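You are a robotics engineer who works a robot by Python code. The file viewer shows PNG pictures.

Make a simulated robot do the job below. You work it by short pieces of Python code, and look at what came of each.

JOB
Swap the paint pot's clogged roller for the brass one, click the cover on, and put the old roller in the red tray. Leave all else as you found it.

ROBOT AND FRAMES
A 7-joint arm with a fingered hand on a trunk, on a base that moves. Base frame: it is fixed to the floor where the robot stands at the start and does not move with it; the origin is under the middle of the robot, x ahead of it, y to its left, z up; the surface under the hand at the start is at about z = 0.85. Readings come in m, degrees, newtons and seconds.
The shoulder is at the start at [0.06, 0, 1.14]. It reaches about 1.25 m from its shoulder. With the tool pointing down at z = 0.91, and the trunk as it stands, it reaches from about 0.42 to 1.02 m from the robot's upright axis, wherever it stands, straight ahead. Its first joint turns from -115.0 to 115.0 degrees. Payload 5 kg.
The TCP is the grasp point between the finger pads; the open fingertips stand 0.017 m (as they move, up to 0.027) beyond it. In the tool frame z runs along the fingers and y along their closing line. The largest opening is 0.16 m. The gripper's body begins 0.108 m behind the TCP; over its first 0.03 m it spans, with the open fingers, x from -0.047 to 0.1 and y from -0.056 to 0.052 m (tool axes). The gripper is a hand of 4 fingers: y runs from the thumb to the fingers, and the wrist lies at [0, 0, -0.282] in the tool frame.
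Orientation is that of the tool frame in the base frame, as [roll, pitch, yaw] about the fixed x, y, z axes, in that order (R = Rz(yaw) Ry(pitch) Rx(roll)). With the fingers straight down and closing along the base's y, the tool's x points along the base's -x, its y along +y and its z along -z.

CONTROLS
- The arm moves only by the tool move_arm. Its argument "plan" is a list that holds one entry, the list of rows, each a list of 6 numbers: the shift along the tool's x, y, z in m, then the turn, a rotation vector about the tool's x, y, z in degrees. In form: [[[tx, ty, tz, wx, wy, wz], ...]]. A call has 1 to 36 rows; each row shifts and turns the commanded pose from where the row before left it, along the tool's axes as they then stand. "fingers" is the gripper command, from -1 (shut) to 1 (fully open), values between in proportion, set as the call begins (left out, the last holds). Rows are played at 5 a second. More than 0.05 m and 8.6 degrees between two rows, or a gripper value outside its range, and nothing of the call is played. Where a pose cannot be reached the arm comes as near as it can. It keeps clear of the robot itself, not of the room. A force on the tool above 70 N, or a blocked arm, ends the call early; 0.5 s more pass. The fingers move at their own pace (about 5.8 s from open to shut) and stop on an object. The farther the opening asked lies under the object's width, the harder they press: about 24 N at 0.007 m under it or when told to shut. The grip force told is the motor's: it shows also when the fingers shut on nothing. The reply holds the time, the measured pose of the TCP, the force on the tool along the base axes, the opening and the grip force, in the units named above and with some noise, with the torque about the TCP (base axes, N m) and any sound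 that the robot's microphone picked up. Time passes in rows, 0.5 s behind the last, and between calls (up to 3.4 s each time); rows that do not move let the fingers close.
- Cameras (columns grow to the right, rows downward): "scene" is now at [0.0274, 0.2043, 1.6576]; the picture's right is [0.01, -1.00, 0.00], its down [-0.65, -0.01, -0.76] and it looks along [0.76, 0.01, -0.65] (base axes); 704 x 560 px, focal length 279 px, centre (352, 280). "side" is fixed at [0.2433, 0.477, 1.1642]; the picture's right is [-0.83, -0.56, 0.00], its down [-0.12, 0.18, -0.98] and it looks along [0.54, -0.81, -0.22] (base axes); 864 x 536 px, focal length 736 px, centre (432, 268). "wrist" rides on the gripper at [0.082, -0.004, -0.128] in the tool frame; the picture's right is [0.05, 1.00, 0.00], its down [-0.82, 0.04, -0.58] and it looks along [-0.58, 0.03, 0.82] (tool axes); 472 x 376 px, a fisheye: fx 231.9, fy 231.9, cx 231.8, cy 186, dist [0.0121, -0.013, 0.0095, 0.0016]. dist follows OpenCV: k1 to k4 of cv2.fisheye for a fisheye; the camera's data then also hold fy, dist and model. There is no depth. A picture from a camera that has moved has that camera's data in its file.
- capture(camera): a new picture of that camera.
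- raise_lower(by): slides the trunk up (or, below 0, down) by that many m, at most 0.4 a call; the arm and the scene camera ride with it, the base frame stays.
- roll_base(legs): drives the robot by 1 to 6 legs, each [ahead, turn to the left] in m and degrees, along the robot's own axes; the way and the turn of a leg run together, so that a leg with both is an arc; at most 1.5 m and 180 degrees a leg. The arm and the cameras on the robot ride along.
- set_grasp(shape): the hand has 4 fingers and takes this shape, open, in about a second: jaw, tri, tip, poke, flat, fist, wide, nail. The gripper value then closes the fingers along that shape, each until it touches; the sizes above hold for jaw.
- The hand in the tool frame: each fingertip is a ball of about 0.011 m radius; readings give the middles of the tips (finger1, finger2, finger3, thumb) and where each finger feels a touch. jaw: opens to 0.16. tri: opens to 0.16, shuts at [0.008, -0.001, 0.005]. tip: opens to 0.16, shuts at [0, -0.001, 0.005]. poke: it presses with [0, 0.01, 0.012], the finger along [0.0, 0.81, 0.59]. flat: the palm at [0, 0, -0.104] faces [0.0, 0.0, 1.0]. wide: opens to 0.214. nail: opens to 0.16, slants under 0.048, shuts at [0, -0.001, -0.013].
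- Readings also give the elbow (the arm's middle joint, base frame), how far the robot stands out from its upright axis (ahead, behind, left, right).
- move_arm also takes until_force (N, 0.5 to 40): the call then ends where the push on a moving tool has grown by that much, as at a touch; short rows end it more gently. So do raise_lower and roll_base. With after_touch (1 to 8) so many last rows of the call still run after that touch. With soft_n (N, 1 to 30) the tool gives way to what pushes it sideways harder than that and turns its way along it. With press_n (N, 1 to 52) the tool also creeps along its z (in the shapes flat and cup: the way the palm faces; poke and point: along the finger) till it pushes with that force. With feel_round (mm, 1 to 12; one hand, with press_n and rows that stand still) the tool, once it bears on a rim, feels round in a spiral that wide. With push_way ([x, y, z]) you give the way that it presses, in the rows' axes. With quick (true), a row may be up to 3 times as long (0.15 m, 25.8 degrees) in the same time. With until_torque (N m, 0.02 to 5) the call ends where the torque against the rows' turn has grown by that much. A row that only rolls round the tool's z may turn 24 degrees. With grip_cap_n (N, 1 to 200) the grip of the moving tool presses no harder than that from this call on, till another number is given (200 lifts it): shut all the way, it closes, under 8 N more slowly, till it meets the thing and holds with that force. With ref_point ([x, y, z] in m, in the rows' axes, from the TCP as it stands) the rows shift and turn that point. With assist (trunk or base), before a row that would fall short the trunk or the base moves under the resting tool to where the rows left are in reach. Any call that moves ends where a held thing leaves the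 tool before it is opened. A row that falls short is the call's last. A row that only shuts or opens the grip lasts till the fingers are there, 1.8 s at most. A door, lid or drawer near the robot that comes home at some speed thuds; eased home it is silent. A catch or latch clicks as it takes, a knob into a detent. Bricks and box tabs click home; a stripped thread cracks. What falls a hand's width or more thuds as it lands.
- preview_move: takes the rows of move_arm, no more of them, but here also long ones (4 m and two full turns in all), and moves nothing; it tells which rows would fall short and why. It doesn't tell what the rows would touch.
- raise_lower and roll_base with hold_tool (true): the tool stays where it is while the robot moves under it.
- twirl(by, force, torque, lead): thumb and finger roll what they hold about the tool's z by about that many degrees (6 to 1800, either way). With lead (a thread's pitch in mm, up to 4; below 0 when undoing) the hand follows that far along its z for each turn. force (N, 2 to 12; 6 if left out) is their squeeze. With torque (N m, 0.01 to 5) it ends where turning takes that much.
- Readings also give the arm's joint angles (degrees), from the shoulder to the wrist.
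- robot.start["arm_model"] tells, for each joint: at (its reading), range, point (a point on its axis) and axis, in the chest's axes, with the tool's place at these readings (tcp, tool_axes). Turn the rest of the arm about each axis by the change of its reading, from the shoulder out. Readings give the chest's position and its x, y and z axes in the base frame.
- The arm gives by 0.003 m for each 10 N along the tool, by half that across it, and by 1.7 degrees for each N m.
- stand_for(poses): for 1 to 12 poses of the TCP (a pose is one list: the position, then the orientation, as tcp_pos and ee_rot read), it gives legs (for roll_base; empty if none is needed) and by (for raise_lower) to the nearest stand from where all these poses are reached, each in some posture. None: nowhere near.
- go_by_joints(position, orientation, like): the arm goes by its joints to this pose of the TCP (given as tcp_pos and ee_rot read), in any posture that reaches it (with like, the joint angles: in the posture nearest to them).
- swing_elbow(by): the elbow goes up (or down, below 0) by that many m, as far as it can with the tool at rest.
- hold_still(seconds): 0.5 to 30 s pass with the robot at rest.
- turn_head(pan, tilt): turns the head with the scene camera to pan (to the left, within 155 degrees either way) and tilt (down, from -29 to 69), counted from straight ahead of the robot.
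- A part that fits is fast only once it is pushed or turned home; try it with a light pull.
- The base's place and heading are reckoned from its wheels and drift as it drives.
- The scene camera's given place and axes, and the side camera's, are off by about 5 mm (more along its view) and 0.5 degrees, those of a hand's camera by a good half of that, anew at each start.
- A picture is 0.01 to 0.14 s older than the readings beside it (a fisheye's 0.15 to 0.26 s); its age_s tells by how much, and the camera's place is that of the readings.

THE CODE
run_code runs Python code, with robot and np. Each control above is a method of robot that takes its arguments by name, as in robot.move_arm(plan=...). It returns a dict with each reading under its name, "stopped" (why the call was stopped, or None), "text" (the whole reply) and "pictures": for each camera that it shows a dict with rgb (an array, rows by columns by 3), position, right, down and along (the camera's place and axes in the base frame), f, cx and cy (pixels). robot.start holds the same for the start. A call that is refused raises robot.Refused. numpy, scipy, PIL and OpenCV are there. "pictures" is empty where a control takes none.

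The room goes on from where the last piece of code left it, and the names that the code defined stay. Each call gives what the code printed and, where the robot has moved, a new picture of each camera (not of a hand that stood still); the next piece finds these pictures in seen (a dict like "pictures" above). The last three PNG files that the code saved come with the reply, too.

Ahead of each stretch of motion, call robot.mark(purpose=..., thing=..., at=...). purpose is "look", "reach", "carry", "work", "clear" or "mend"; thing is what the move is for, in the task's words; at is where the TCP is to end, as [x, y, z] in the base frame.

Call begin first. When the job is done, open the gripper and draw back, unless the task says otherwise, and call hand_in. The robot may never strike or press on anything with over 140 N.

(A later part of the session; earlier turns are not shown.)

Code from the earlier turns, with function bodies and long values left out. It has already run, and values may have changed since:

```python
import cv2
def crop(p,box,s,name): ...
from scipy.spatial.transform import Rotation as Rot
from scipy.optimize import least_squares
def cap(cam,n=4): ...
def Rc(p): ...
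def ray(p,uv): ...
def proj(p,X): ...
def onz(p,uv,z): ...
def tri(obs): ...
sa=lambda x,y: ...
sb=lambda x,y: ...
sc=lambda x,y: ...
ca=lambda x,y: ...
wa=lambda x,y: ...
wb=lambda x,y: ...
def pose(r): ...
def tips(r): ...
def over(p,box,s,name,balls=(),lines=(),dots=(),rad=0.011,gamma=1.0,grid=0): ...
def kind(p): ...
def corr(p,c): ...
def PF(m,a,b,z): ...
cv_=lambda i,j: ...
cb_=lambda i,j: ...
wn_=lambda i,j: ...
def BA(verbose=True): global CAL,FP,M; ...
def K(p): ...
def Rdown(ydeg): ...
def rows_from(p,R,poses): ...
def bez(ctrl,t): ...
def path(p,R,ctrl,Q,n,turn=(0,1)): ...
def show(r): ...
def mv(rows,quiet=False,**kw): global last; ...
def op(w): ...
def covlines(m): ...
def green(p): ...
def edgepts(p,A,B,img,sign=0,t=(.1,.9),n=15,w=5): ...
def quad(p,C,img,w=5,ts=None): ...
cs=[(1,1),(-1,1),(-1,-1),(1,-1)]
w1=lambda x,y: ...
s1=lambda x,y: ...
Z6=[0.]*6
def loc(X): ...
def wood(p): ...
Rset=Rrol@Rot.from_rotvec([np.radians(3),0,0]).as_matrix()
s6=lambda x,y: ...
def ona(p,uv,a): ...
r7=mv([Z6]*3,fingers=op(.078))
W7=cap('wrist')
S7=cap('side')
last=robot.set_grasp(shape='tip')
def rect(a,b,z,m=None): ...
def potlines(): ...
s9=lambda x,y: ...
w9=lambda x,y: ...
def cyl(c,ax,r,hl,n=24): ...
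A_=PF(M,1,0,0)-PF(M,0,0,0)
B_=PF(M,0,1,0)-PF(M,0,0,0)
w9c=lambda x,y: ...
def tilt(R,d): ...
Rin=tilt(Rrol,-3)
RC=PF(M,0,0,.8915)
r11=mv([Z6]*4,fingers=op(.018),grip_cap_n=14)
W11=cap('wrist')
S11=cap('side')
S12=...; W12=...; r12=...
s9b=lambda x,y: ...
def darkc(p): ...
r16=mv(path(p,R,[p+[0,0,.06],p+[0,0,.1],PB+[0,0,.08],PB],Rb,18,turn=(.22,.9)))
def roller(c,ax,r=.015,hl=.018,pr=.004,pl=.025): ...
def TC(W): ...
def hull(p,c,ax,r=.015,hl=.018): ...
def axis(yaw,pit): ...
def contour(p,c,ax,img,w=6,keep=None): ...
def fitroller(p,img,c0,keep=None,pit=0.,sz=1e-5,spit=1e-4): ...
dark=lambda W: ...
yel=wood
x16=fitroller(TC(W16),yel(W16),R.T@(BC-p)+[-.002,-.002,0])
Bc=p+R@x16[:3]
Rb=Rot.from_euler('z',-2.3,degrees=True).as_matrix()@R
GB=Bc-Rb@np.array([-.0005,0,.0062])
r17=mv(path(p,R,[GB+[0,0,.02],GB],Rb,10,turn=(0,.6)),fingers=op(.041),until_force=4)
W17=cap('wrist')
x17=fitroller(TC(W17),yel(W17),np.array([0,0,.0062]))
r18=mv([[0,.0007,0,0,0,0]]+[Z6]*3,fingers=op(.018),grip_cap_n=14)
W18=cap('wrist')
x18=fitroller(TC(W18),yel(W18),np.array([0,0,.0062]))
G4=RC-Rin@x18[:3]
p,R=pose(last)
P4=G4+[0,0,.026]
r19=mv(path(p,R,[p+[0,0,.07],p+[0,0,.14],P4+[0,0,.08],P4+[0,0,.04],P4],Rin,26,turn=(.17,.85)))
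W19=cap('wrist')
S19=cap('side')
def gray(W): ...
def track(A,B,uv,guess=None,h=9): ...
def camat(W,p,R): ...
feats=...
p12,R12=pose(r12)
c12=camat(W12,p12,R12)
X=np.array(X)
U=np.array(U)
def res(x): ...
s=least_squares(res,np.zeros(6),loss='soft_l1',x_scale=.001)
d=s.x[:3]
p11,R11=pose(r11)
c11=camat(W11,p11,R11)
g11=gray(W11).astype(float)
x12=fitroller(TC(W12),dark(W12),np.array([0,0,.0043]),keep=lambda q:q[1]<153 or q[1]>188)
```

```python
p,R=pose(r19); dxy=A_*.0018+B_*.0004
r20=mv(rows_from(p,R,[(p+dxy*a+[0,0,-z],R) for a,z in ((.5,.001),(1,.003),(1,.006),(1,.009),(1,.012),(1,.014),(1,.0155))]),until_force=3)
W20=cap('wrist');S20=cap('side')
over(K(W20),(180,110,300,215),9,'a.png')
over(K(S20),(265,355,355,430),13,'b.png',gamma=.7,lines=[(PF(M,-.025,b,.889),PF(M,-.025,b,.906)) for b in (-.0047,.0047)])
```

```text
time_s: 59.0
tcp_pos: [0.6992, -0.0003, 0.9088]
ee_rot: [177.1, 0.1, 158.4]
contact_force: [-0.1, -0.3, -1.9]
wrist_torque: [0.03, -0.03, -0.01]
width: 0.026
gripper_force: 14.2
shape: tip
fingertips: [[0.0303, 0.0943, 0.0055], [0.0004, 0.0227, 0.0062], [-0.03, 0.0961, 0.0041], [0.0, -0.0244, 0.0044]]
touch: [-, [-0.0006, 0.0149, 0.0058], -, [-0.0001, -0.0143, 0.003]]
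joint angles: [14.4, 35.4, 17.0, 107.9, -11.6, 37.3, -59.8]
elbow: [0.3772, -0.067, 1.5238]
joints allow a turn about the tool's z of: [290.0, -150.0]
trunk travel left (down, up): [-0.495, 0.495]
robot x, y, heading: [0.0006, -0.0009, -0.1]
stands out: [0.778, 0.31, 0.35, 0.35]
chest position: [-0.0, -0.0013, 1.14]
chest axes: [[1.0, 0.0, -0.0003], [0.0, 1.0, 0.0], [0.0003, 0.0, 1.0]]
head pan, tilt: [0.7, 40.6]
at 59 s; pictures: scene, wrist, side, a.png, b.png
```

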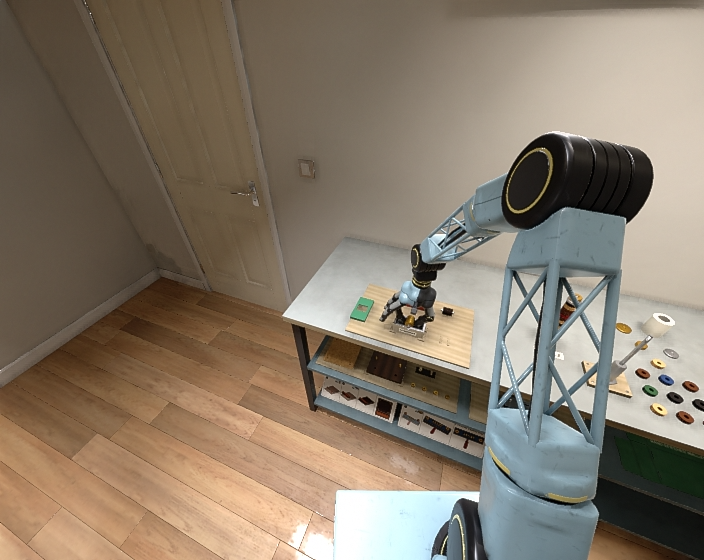

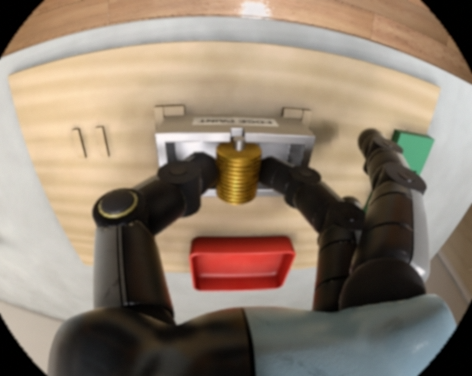

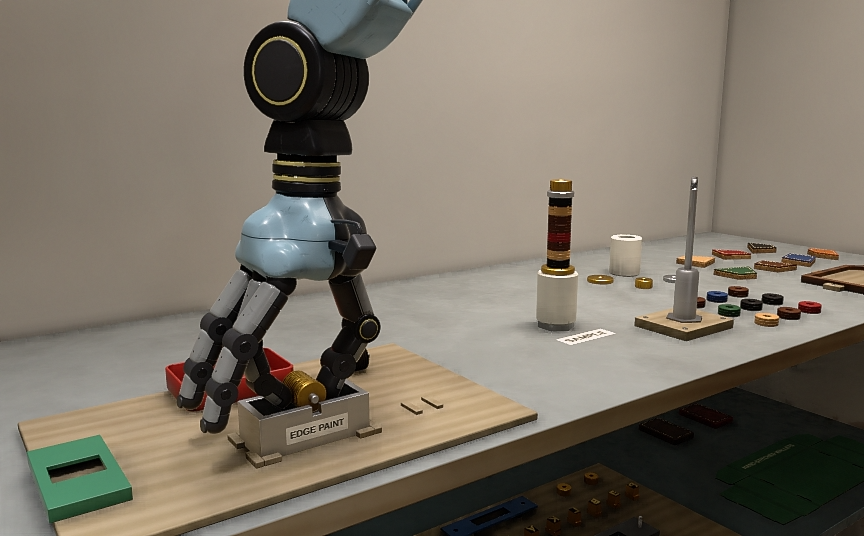

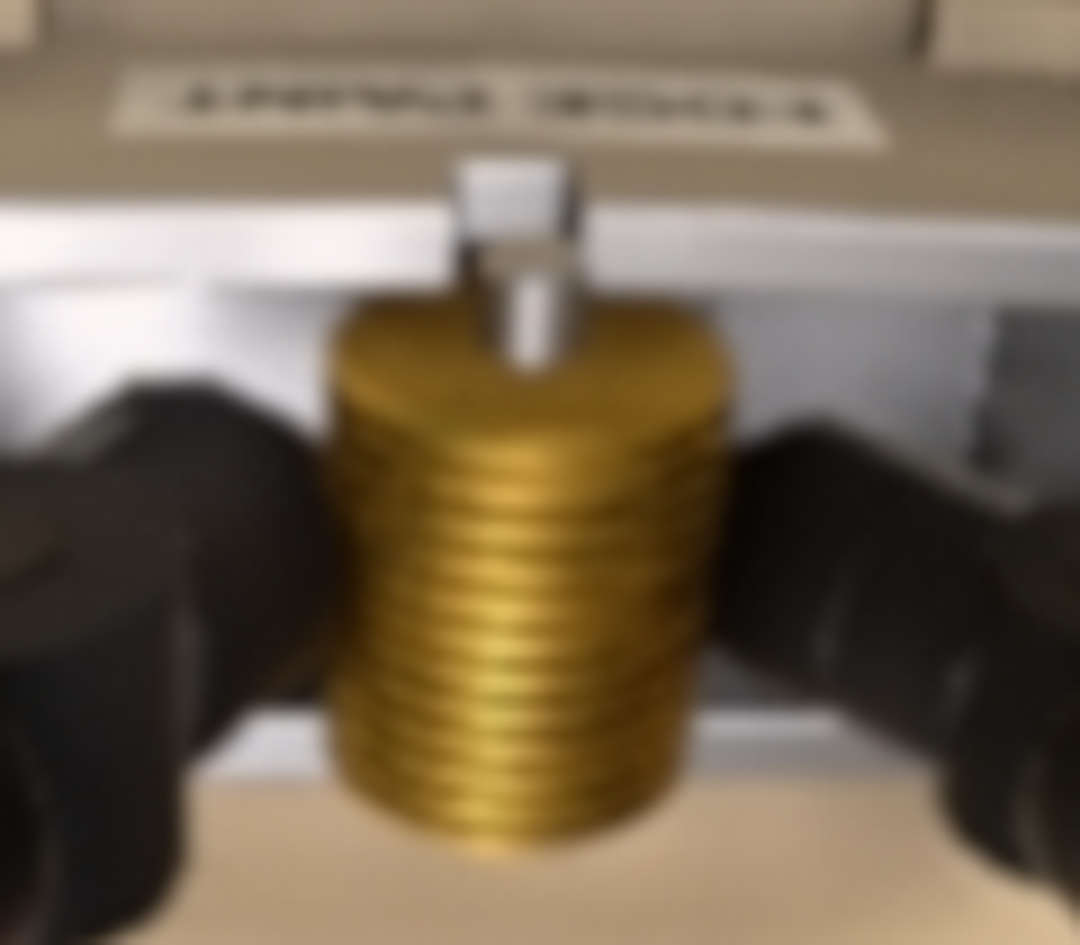

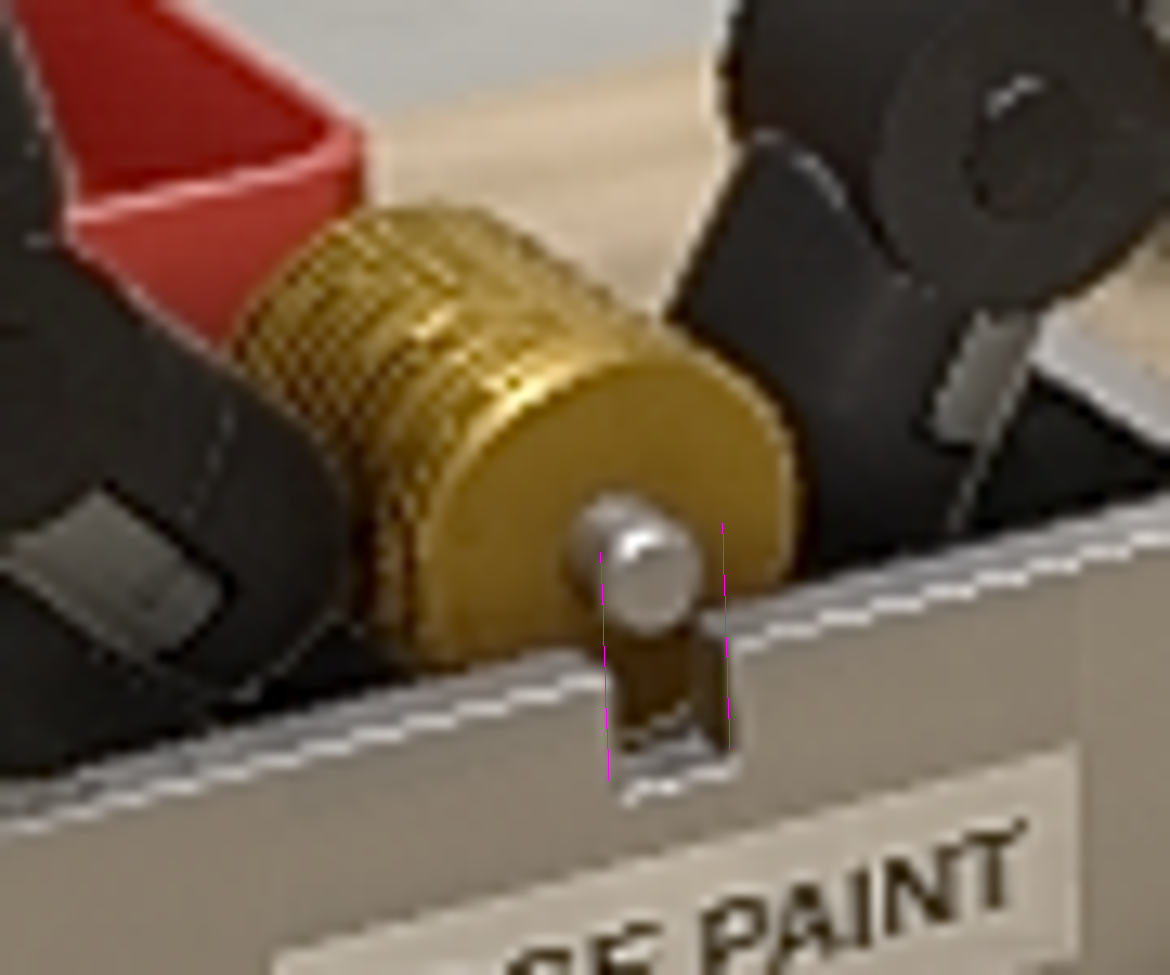

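```python
p,R=pose(r20); dxy=-B_*.00035
r21=mv(rows_from(p,R,[(p+dxy+[0,0,-z],R) for z in (.0007,.002,.0035,.005,.0065,.008,.0095,.0105,.0115,.0125,.0135)]),until_force=5)
W21=cap('wrist');S21=cap('side')
over(K(W21),(180,110,300,215),9,'a.png')
over(K(S21),(265,355,355,430),10,'b.png',gamma=.7)
over(K(S11),(265,355,355,430),10,'c.png',gamma=.7)
```

```text
time_s: 61.9
tcp_pos: [0.6991, -0.0004, 0.8984]
ee_rot: [177.1, 0.1, 158.4]
contact_force: [-0.5, 0.1, -0.4]
wrist_torque: [-0.03, 0.01, 0.03]
width: 0.0257
gripper_force: 13.3
shape: tip
fingertips: [[0.0303, 0.0943, 0.0055], [0.0004, 0.0227, 0.0062], [-0.03, 0.095, 0.0044], [0.0, -0.0244, 0.0044]]
touch: [-, [0.0, 0.015, 0.0063], -, [0.0001, -0.0145, 0.0024]]
joint angles: [14.3, 36.2, 16.7, 108.0, -11.9, 36.3, -59.7]
elbow: [0.3767, -0.0692, 1.5152]
joints allow a turn about the tool's z of: [290.0, -150.0]
trunk travel left (down, up): [-0.495, 0.495]
robot x, y, heading: [0.0006, -0.0009, -0.1]
stands out: [0.777, 0.31, 0.35, 0.35]
chest position: [-0.0001, -0.0013, 1.14]
chest axes: [[1.0, 0.0, -0.0002], [0.0, 1.0, 0.0], [0.0002, 0.0, 1.0]]
head pan, tilt: [0.7, 40.6]
stopped in row 11: the force on the tool changed by as much as was asked; the commanded pose now lies on the row's line, as far along as the tool got
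at 62 s; pictures: scene, wrist, side, a.png, b.png, c.png
```

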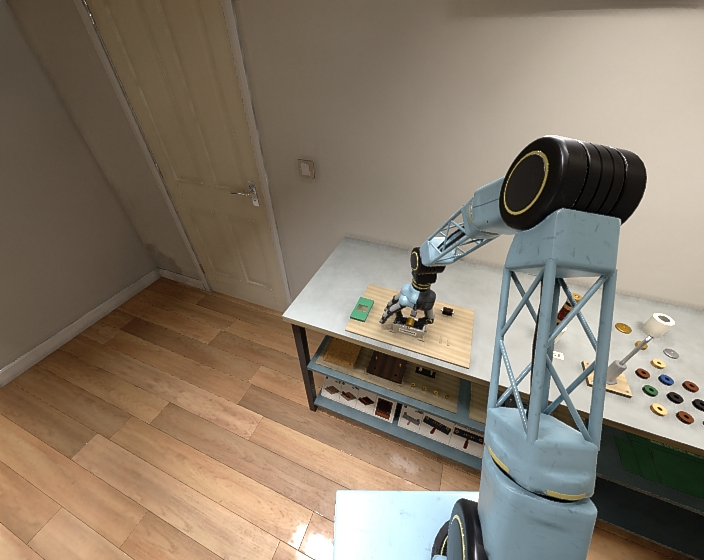

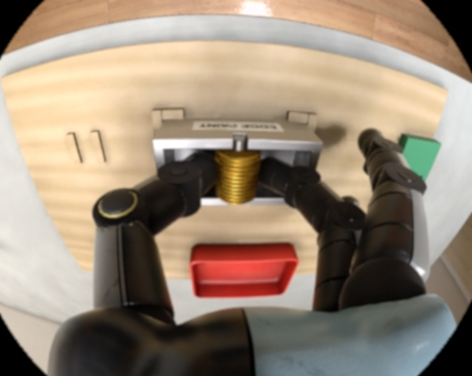

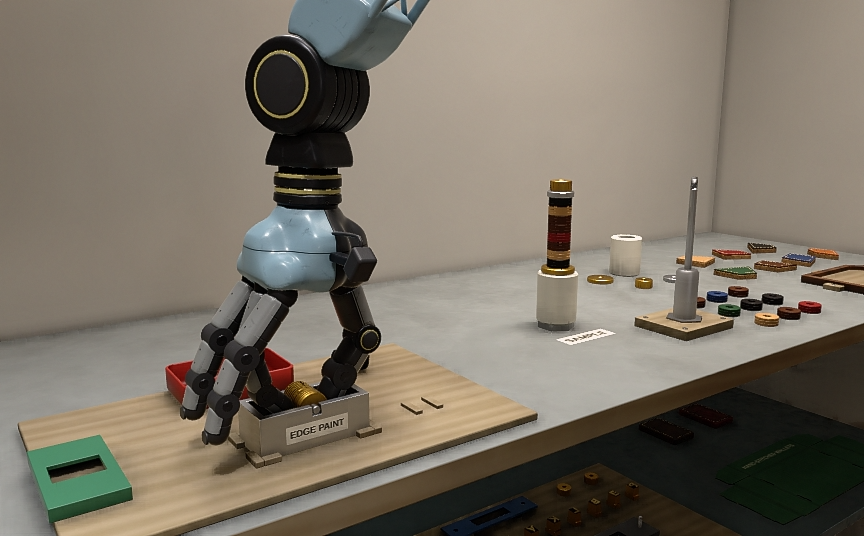

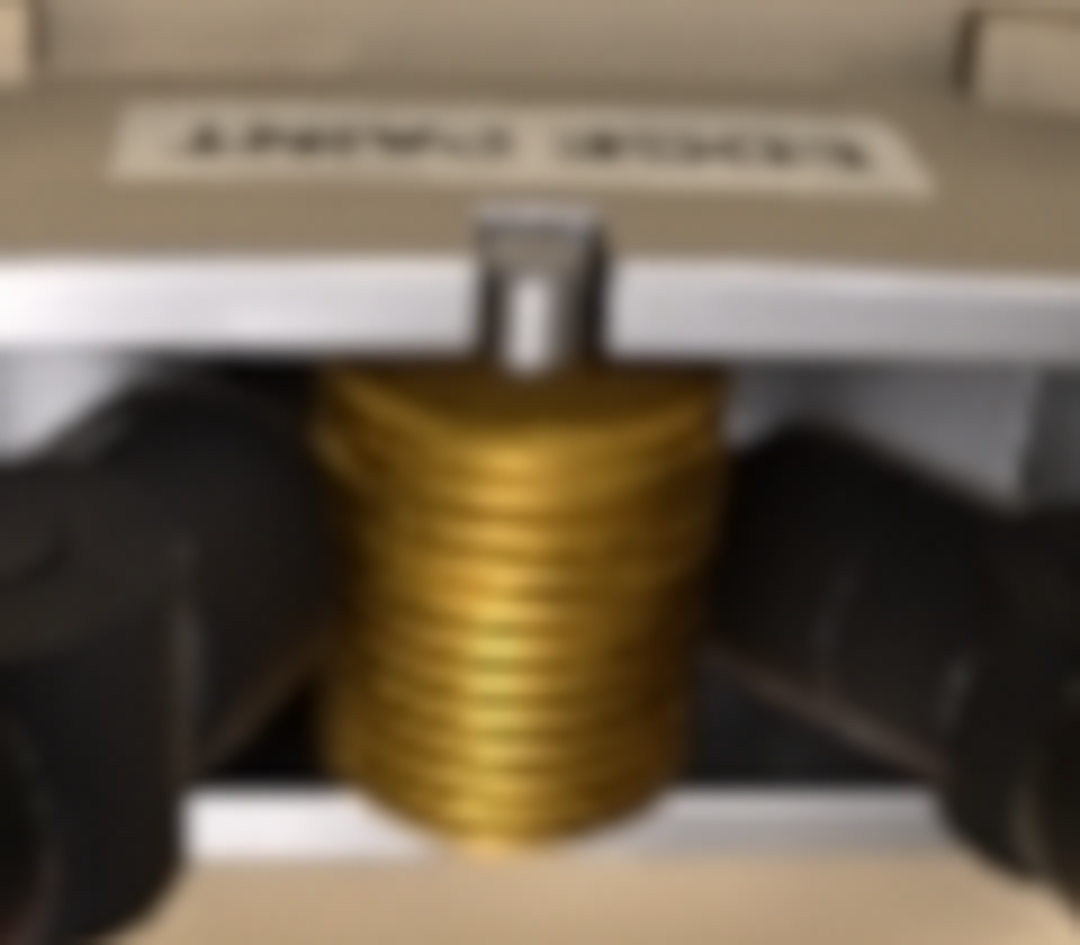

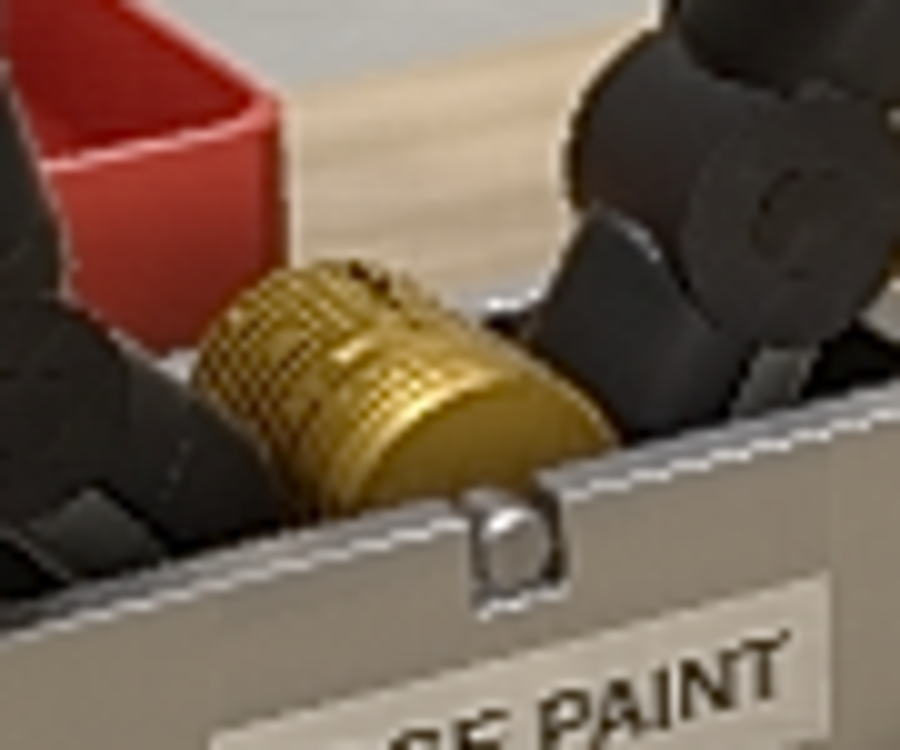

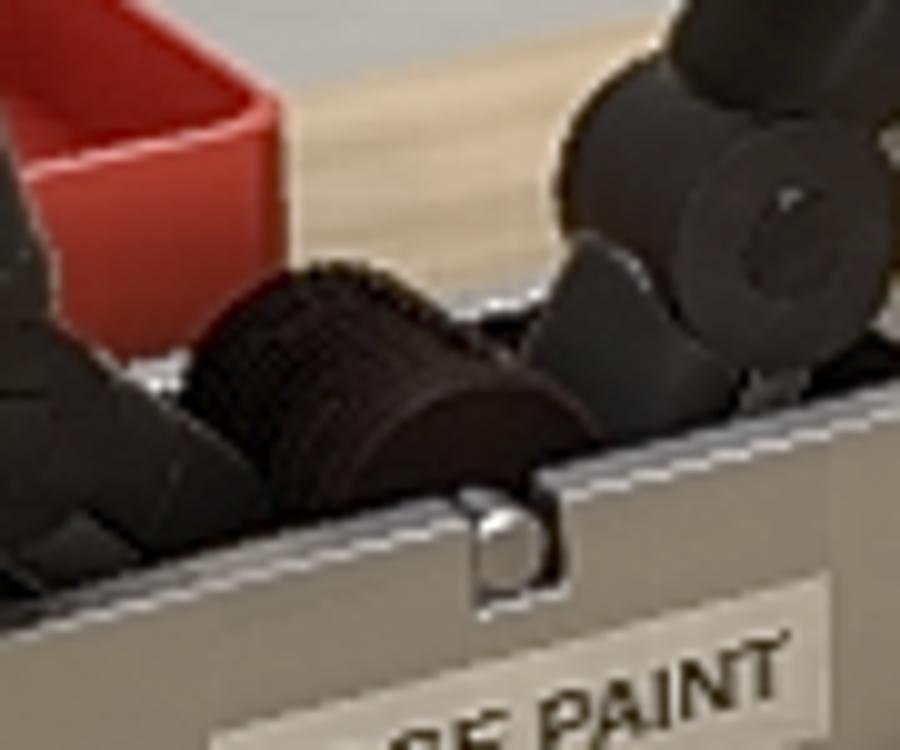

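```python
UP=PF(M,.003,.02,.96)
robot.mark(purpose='clear',thing='brass roller',at=UP.tolist())
r22=mv([Z6]*3,fingers=op(.036))
assert r22['width']>.033
p,R=pose(last)
r23=mv(path(p,R,[p+[0,0,.03],p+[0,0,.055],UP],R,8),quiet=True)
W23=cap('wrist');S23=cap('side')
over(K(W23),(140,80,300,200),8,'a.png')
over(K(S23),(220,350,390,470),7,'b.png',gamma=.7)
p7,R7=pose(r7)
Mc=dict(M); c=PF(M,.03,.194,0); Mc.update(x=c[0],y=c[1],yaw=M['yaw']-np.pi/2,zt=.8693)
c7=camat(W7,p7,R7)
q7=quad(c7,[cv_(*c)(Mc) for c in cs],green(W7)); Q=np.array([loc(onz(c7,u,.8693)) for u in q7]); print(Q,Q.mean(0))
Q=np.array([loc(onz(K(S7),(x/6,380+y/6),.8693)) for x,y in [(163,430),(287,781),(791,639),(598,328)]]); print(Q,Q.mean(0))
```

```text
time_s: 63.8
tcp_pos: [0.6992, -0.0003, 0.8983]
ee_rot: [177.1, 0.2, 158.4]
contact_force: [-0.1, -0.2, -0.3]
mean force: [0.13, 0.14, 0.17]
wrist_torque: [-0.01, 0.0, 0.0]
width: 0.0356
gripper_force: 0.0
shape: tip
fingertips: [[0.0304, 0.1237, -0.0128], [0.0, 0.0279, 0.0071], [-0.0297, 0.1222, -0.012], [-0.0004, -0.0298, 0.0037]]
joint angles: [14.2, 36.2, 16.7, 108.0, -11.9, 36.2, -59.6]
elbow: [0.3767, -0.0692, 1.5152]
joints allow a turn about the tool's z of: [290.0, -150.0]
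trunk travel left (down, up): [-0.495, 0.495]
robot x, y, heading: [0.0006, -0.0009, -0.1]
stands out: [0.787, 0.31, 0.35, 0.35]
chest position: [-0.0002, -0.0012, 1.14]
chest axes: [[1.0, 0.0, -0.0001], [0.0, 1.0, -0.0001], [0.0001, 0.0001, 1.0]]
head pan, tilt: [0.7, 40.6]
[[ 0.0901  0.1631  0.8693]
 [ 0.0899  0.2239  0.8693]
 [-0.0287  0.2234  0.8693]
 [-0.0286  0.1625  0.8693]] [0.0307 0.1932 0.8693]
[[ 0.0862  0.2242  0.8693]
 [-0.0301  0.2242  0.8693]
 [-0.029   0.1641  0.8693]
 [ 0.0868  0.1651  0.8693]] [0.0285 0.1944 0.8693]
at 66 s; pictures: scene, wrist, side, a.png, b.png
```

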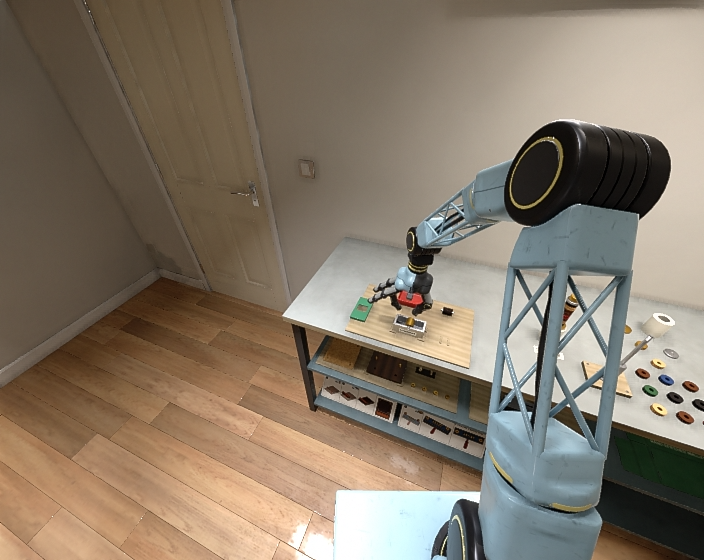

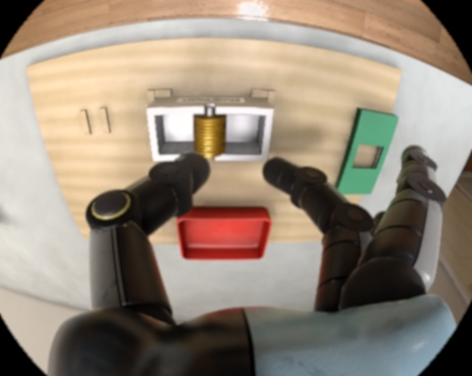

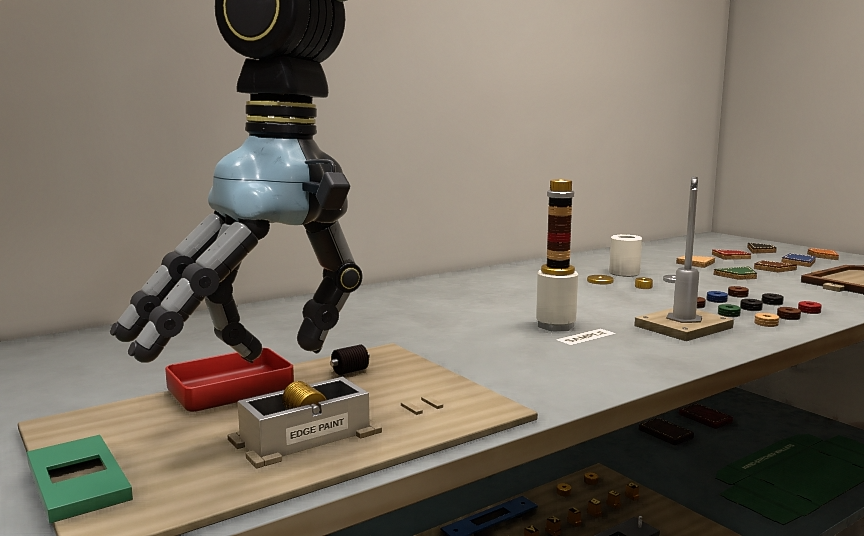

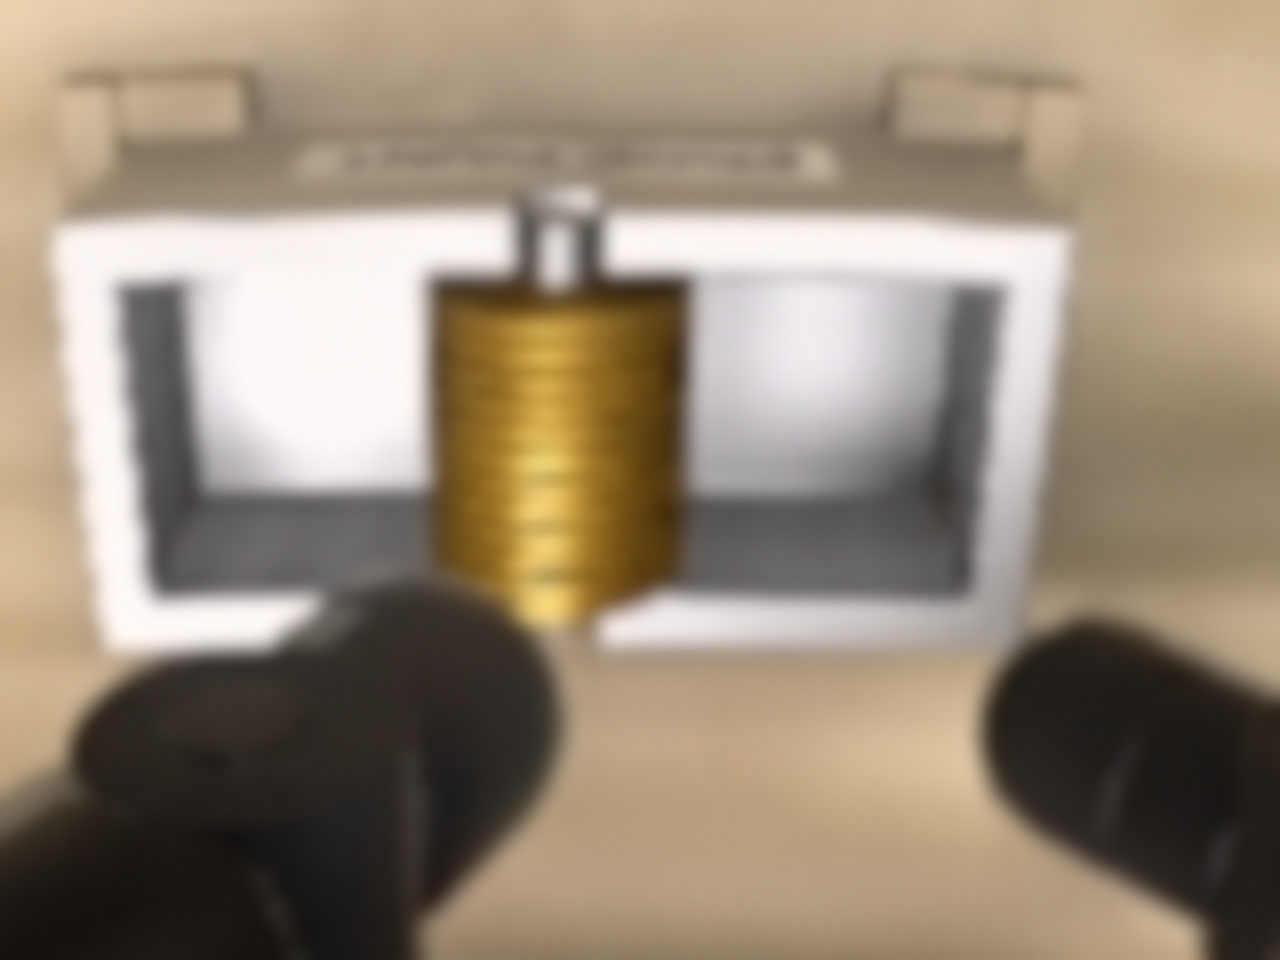

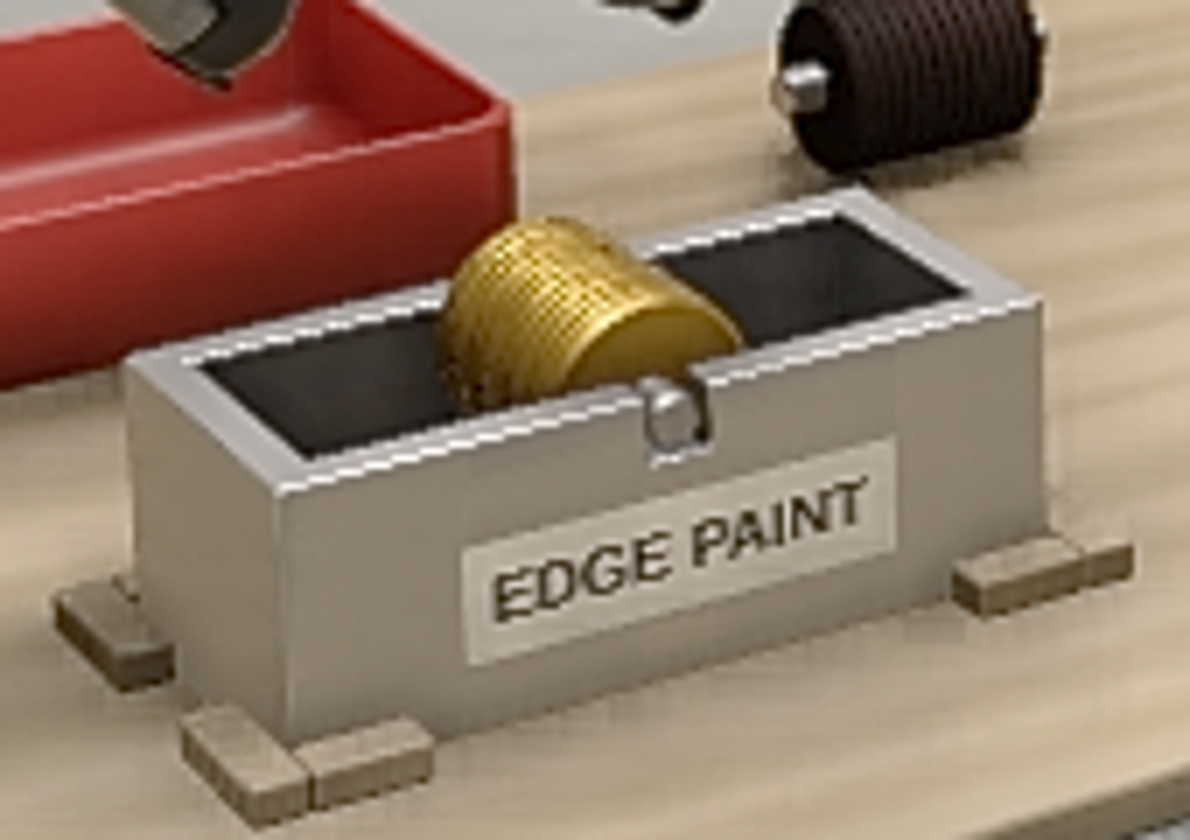

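```python
GC=PF(M,.030,.194,.8755)
robot.mark(purpose='reach',thing="paint pot's cover",at=GC.tolist())
last=robot.set_grasp(shape='jaw')
p,R=pose(last); PC=GC+[0,0,.008]
r24=mv(path(p,R,[PF(M,.015,.1,.975),PC+[0,0,.09],PC+[0,0,.05],PC],Rset,20,turn=(0,.7)),fingers=op(.075),grip_cap_n=200)
W24=cap('wrist');S24=cap('side')
p,R=pose(r24); c24=camat(W24,p,R)
q24=quad(c24,[cv_(*c)(Mc) for c in cs],green(W24)); Q=np.array([loc(onz(c24,u,.8693)) for u in q24]); print(Q,Q.mean(0),loc(p))
print(loc(tips(r24)))
over(K(S24),(0,380,220,536),6,'a.png',gamma=.7)
```

```text
time_s: 71.0
tcp_pos: [0.7979, 0.1699, 0.8855]
ee_rot: [-177.2, 0.0, 158.8]
contact_force: [-1.0, 0.1, 0.6]
wrist_torque: [-0.01, 0.01, 0.0]
width: 0.0747
gripper_force: 0.2
shape: jaw
fingertips: [[0.03, 0.0477, 0.0054], [0.0005, 0.048, 0.0058], [-0.0299, 0.0479, 0.0065], [0.0, -0.0501, 0.0037]]
joint angles: [-4.7, 48.2, 14.1, 85.2, -16.4, 50.3, -43.6]
elbow: [0.4557, 0.0415, 1.439]
joints allow a turn about the tool's z of: [260.0, -150.0]
trunk travel left (down, up): [-0.495, 0.495]
robot x, y, heading: [0.0006, -0.0009, -0.1]
stands out: [0.871, 0.31, 0.35, 0.35]
chest position: [-0.0, -0.0011, 1.14]
chest axes: [[1.0, 0.0, -0.0002], [0.0, 1.0, -0.0002], [0.0002, 0.0002, 1.0]]
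head pan, tilt: [0.7, 40.6]
[[ 0.0879  0.1628  0.8693]
 [ 0.0874  0.2225  0.8693]
 [-0.0293  0.2226  0.8693]
 [-0.0291  0.1625  0.8693]] [0.0292 0.1926 0.8693] [0.0293 0.1937 0.8855]
[[-0.0008  0.241   0.8778]
 [ 0.0287  0.2414  0.8774]
 [ 0.0591  0.2413  0.8767]
 [ 0.0295  0.1435  0.8843]]
at 71 s; pictures: scene, wrist, side, a.png
```

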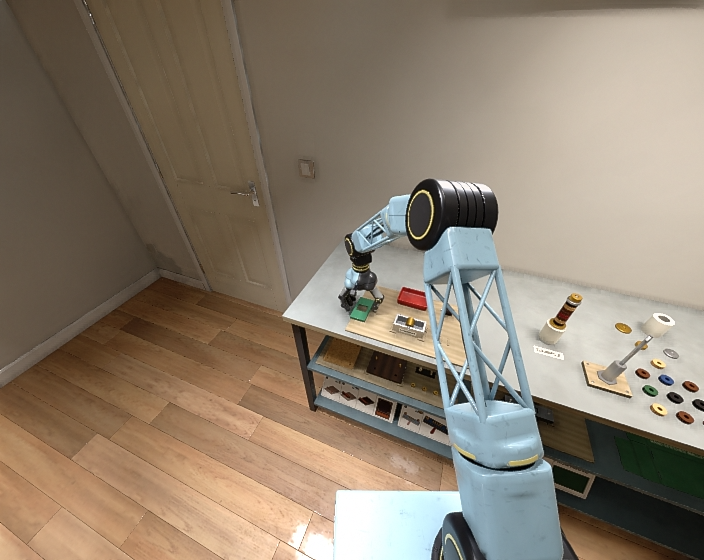

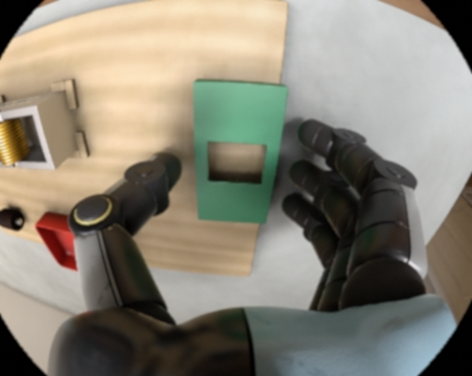

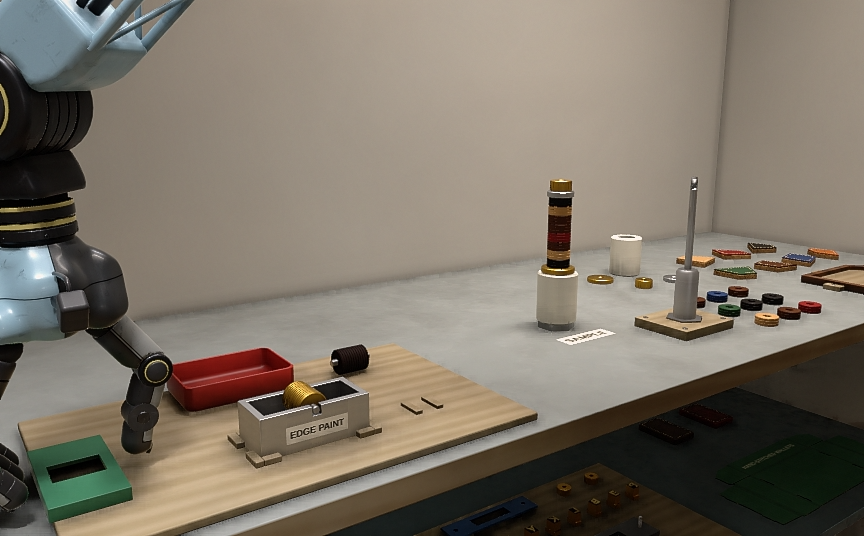

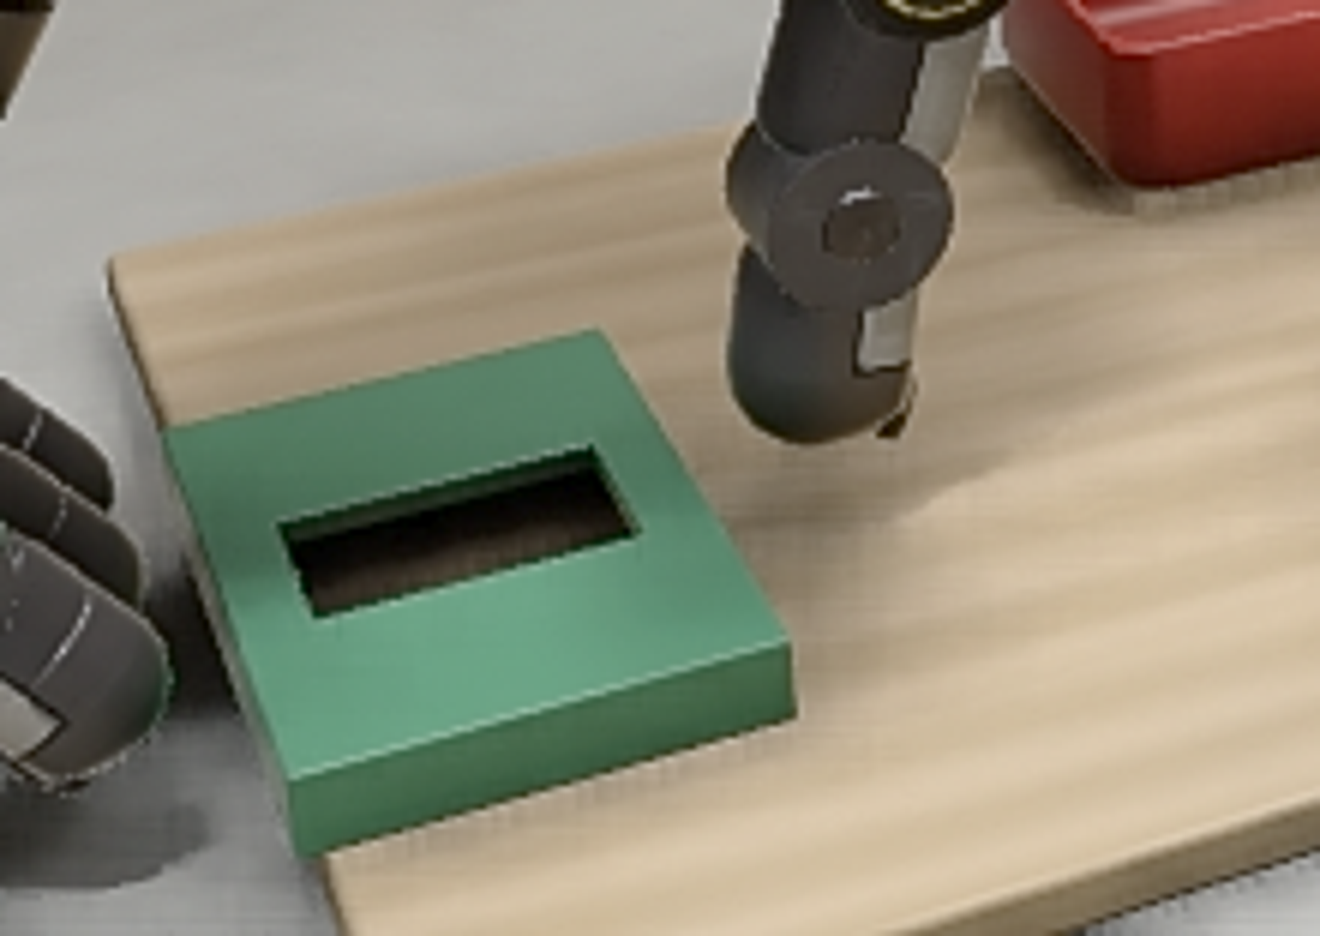

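```python
p,R=pose(last)
r25=mv(rows_from(p,R,[(p-B_*.0004+[0,0,-z],R) for z in (.0025,.005,.007,.0085,.0095,.0105,.0115,.0125,.0135)]),fingers=op(.068),until_force=2.5)
r26=mv([Z6]*4,fingers=op(.05))
W26=cap('wrist');S26=cap('side')
over(K(S26),(0,380,220,536),6,'a.png',gamma=.7)
```

```text
time_s: 73.3
tcp_pos: [0.7978, 0.17, 0.8742]
ee_rot: [-177.1, 0.0, 158.8]
contact_force: [0.3, 0.5, 1.0]
wrist_torque: [-0.07, 0.02, -0.02]
width: 0.0676
gripper_force: 0.1
shape: jaw
fingertips: [[0.0303, 0.0436, 0.0058], [0.0008, 0.0454, 0.0058], [-0.0297, 0.0454, 0.0062], [-0.0002, -0.047, 0.0041]]
touch: [-, -, -, [-0.0002, -0.0519, 0.0183]]
joint angles: [-4.8, 48.9, 13.8, 85.3, -16.7, 49.5, -43.4]
elbow: [0.4607, 0.0442, 1.435]
joints allow a turn about the tool's z of: [260.0, -150.0]
trunk travel left (down, up): [-0.495, 0.495]
robot x, y, heading: [0.0006, -0.0009, -0.1]
stands out: [0.87, 0.31, 0.35, 0.35]
chest position: [-0.0002, -0.0011, 1.14]
chest axes: [[1.0, 0.0, -0.0001], [0.0, 1.0, -0.0001], [0.0001, 0.0001, 1.0]]
head pan, tilt: [0.7, 40.6]
stopped in row 9: the force on the tool changed by as much as was asked; the commanded pose now lies on the row's line, as far along as the tool got
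time_s: 75.7
tcp_pos: [0.7978, 0.1698, 0.8744]
ee_rot: [-177.1, 0.0, 158.8]
contact_force: [-0.4, 0.2, 2.3]
mean force: [0.04, -0.12, 0.76]
wrist_torque: [-0.11, 0.06, -0.01]
width: 0.0548
gripper_force: 16.5
shape: jaw
fingertips: [[0.0292, 0.0368, 0.006], [0.0001, 0.0377, 0.0059], [-0.0297, 0.0378, 0.0065], [-0.0002, -0.0401, 0.0036]]
touch: [[0.03, 0.0289, 0.0072], [0.0001, 0.0285, 0.0076], [-0.0298, 0.0296, 0.006], [0.0002, -0.0322, 0.007]]
joint angles: [-4.9, 48.9, 13.8, 85.2, -16.7, 49.6, -43.4]
elbow: [0.4615, 0.0427, 1.4392]
joints allow a turn about the tool's z of: [260.0, -150.0]
trunk travel left (down, up): [-0.495, 0.495]
robot x, y, heading: [0.0006, -0.0009, -0.1]
stands out: [0.87, 0.31, 0.35, 0.35]
chest position: [-0.0003, -0.0012, 1.14]
chest axes: [[1.0, 0.0, 0.0001], [0.0, 1.0, -0.0001], [-0.0001, 0.0001, 1.0]]
head pan, tilt: [0.7, 40.6]
at 76 s; pictures: scene, wrist, side, a.png
```

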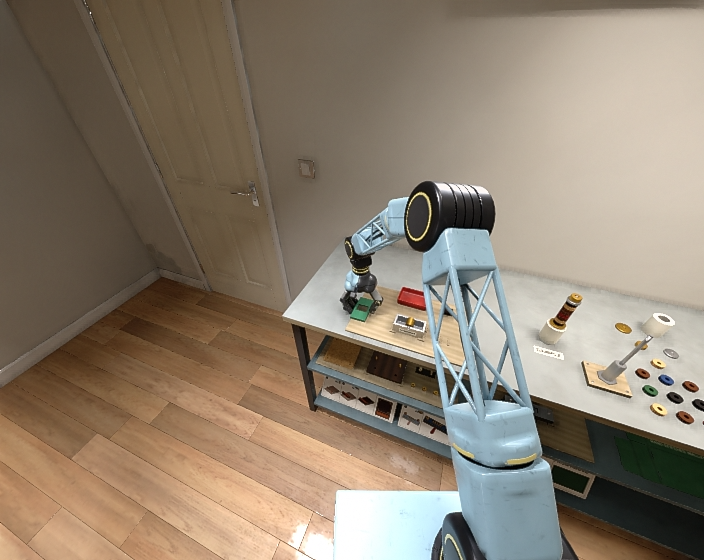

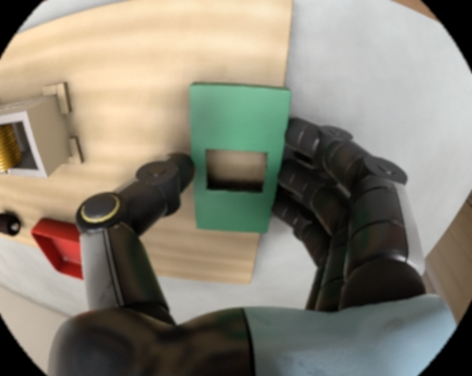

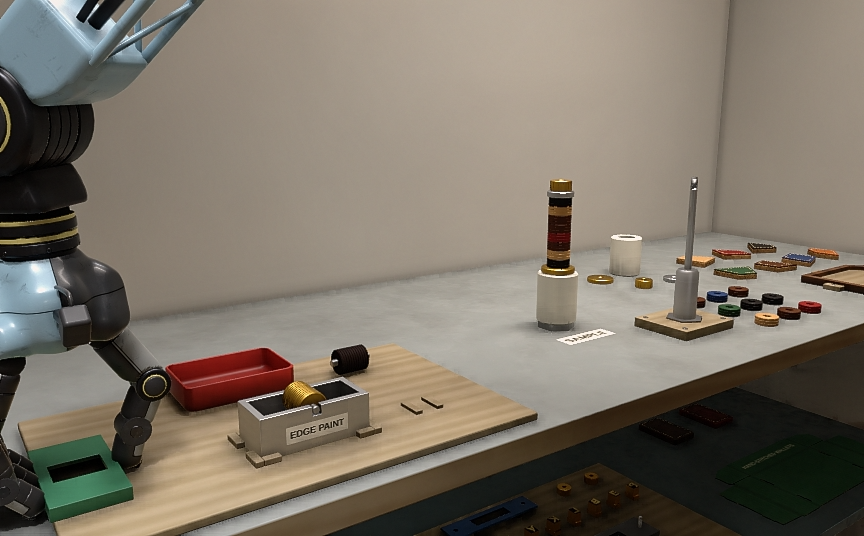

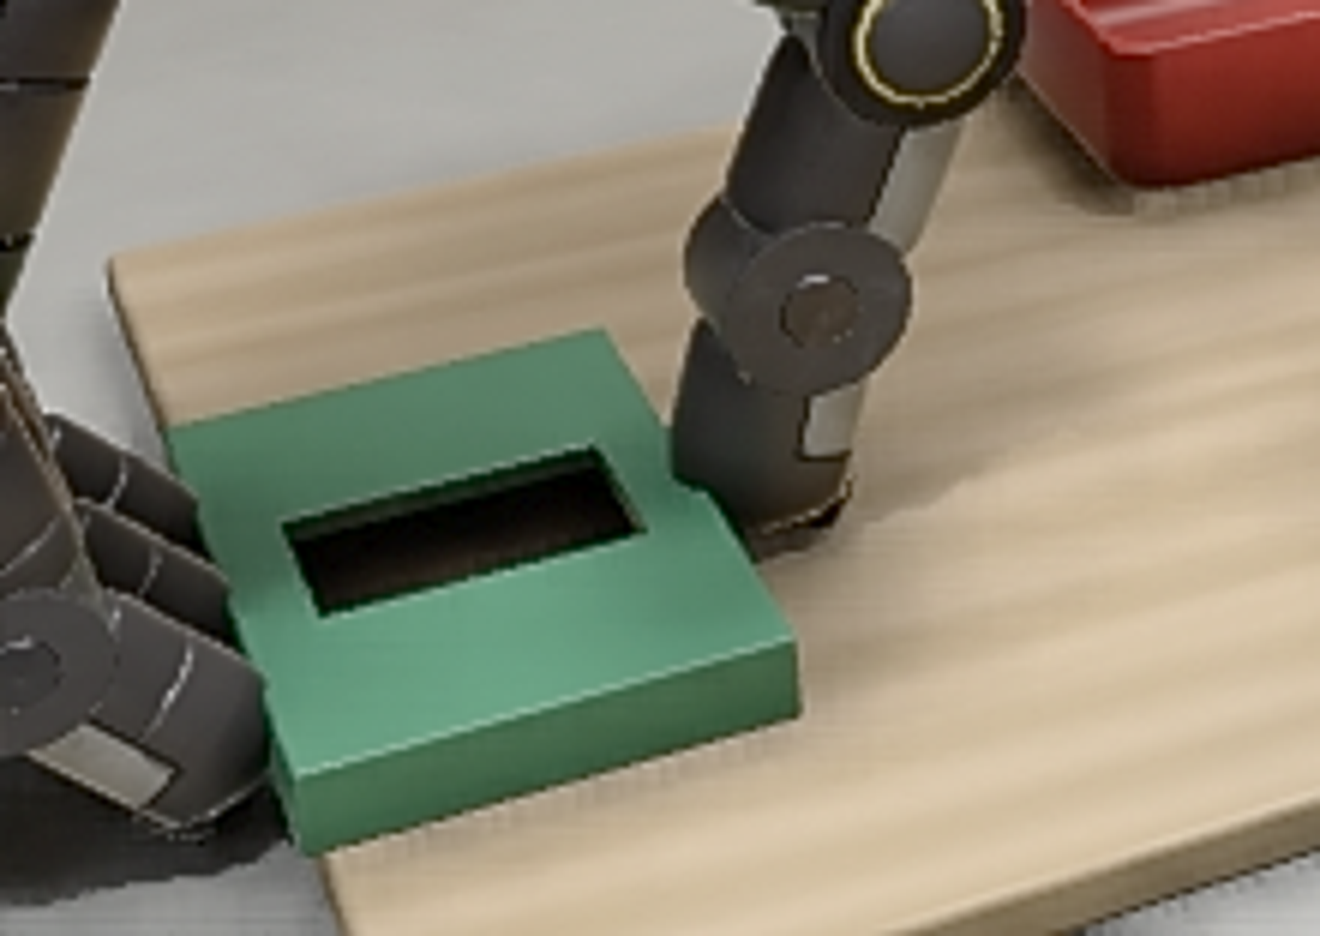

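```python
robot.mark(purpose='carry',thing="paint pot's cover",at=PF(M,0,0,.907).tolist())
p,R=pose(last)
r27=mv(path(p,R,[p+[0,0,.018]],R,5))
W27=cap('wrist');S27=cap('side')
over(K(S27),(0,380,220,536),6,'a.png',gamma=.7)
p26,R26=pose(r26)
for W in (W26,W27): print(quad(camat(W,p26,R26),[cv_(*c)(Mc) for c in cs],green(W)))
```

```text
time_s: 77.0
tcp_pos: [0.7978, 0.1681, 0.8934]
ee_rot: [-177.2, -0.1, 158.7]
contact_force: [0.4, 0.7, -0.3]
wrist_torque: [0.01, 0.01, 0.01]
width: 0.0548
gripper_force: 17.2
shape: jaw
fingertips: [[0.0292, 0.0368, 0.006], [0.0001, 0.0377, 0.0059], [-0.0297, 0.0378, 0.0065], [-0.0002, -0.0401, 0.0036]]
touch: [[0.0303, 0.0292, 0.0069], [0.0006, 0.0288, 0.0069], [-0.03, 0.0294, 0.0069], [0.0001, -0.0314, 0.0055]]
joint angles: [-4.6, 47.6, 14.1, 85.2, -16.4, 50.8, -43.7]
elbow: [0.4554, 0.0424, 1.4416]
joints allow a turn about the tool's z of: [260.0, -150.0]
trunk travel left (down, up): [-0.495, 0.495]
robot x, y, heading: [0.0006, -0.0009, -0.1]
stands out: [0.87, 0.31, 0.35, 0.35]
chest position: [-0.0001, -0.0011, 1.14]
chest axes: [[1.0, 0.0, -0.0002], [0.0, 1.0, -0.0001], [0.0002, 0.0001, 1.0]]
head pan, tilt: [0.7, 40.6]
[[196.6031 228.691 ]
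 [267.19   233.2613]
 [293.1302  89.9168]
 [189.2522  83.6403]]
[[196.5977 228.76  ]
 [266.6917 233.1132]
 [293.4706  89.8001]
 [189.383   83.4797]]
at 77 s; pictures: scene, wrist, side, a.png
```

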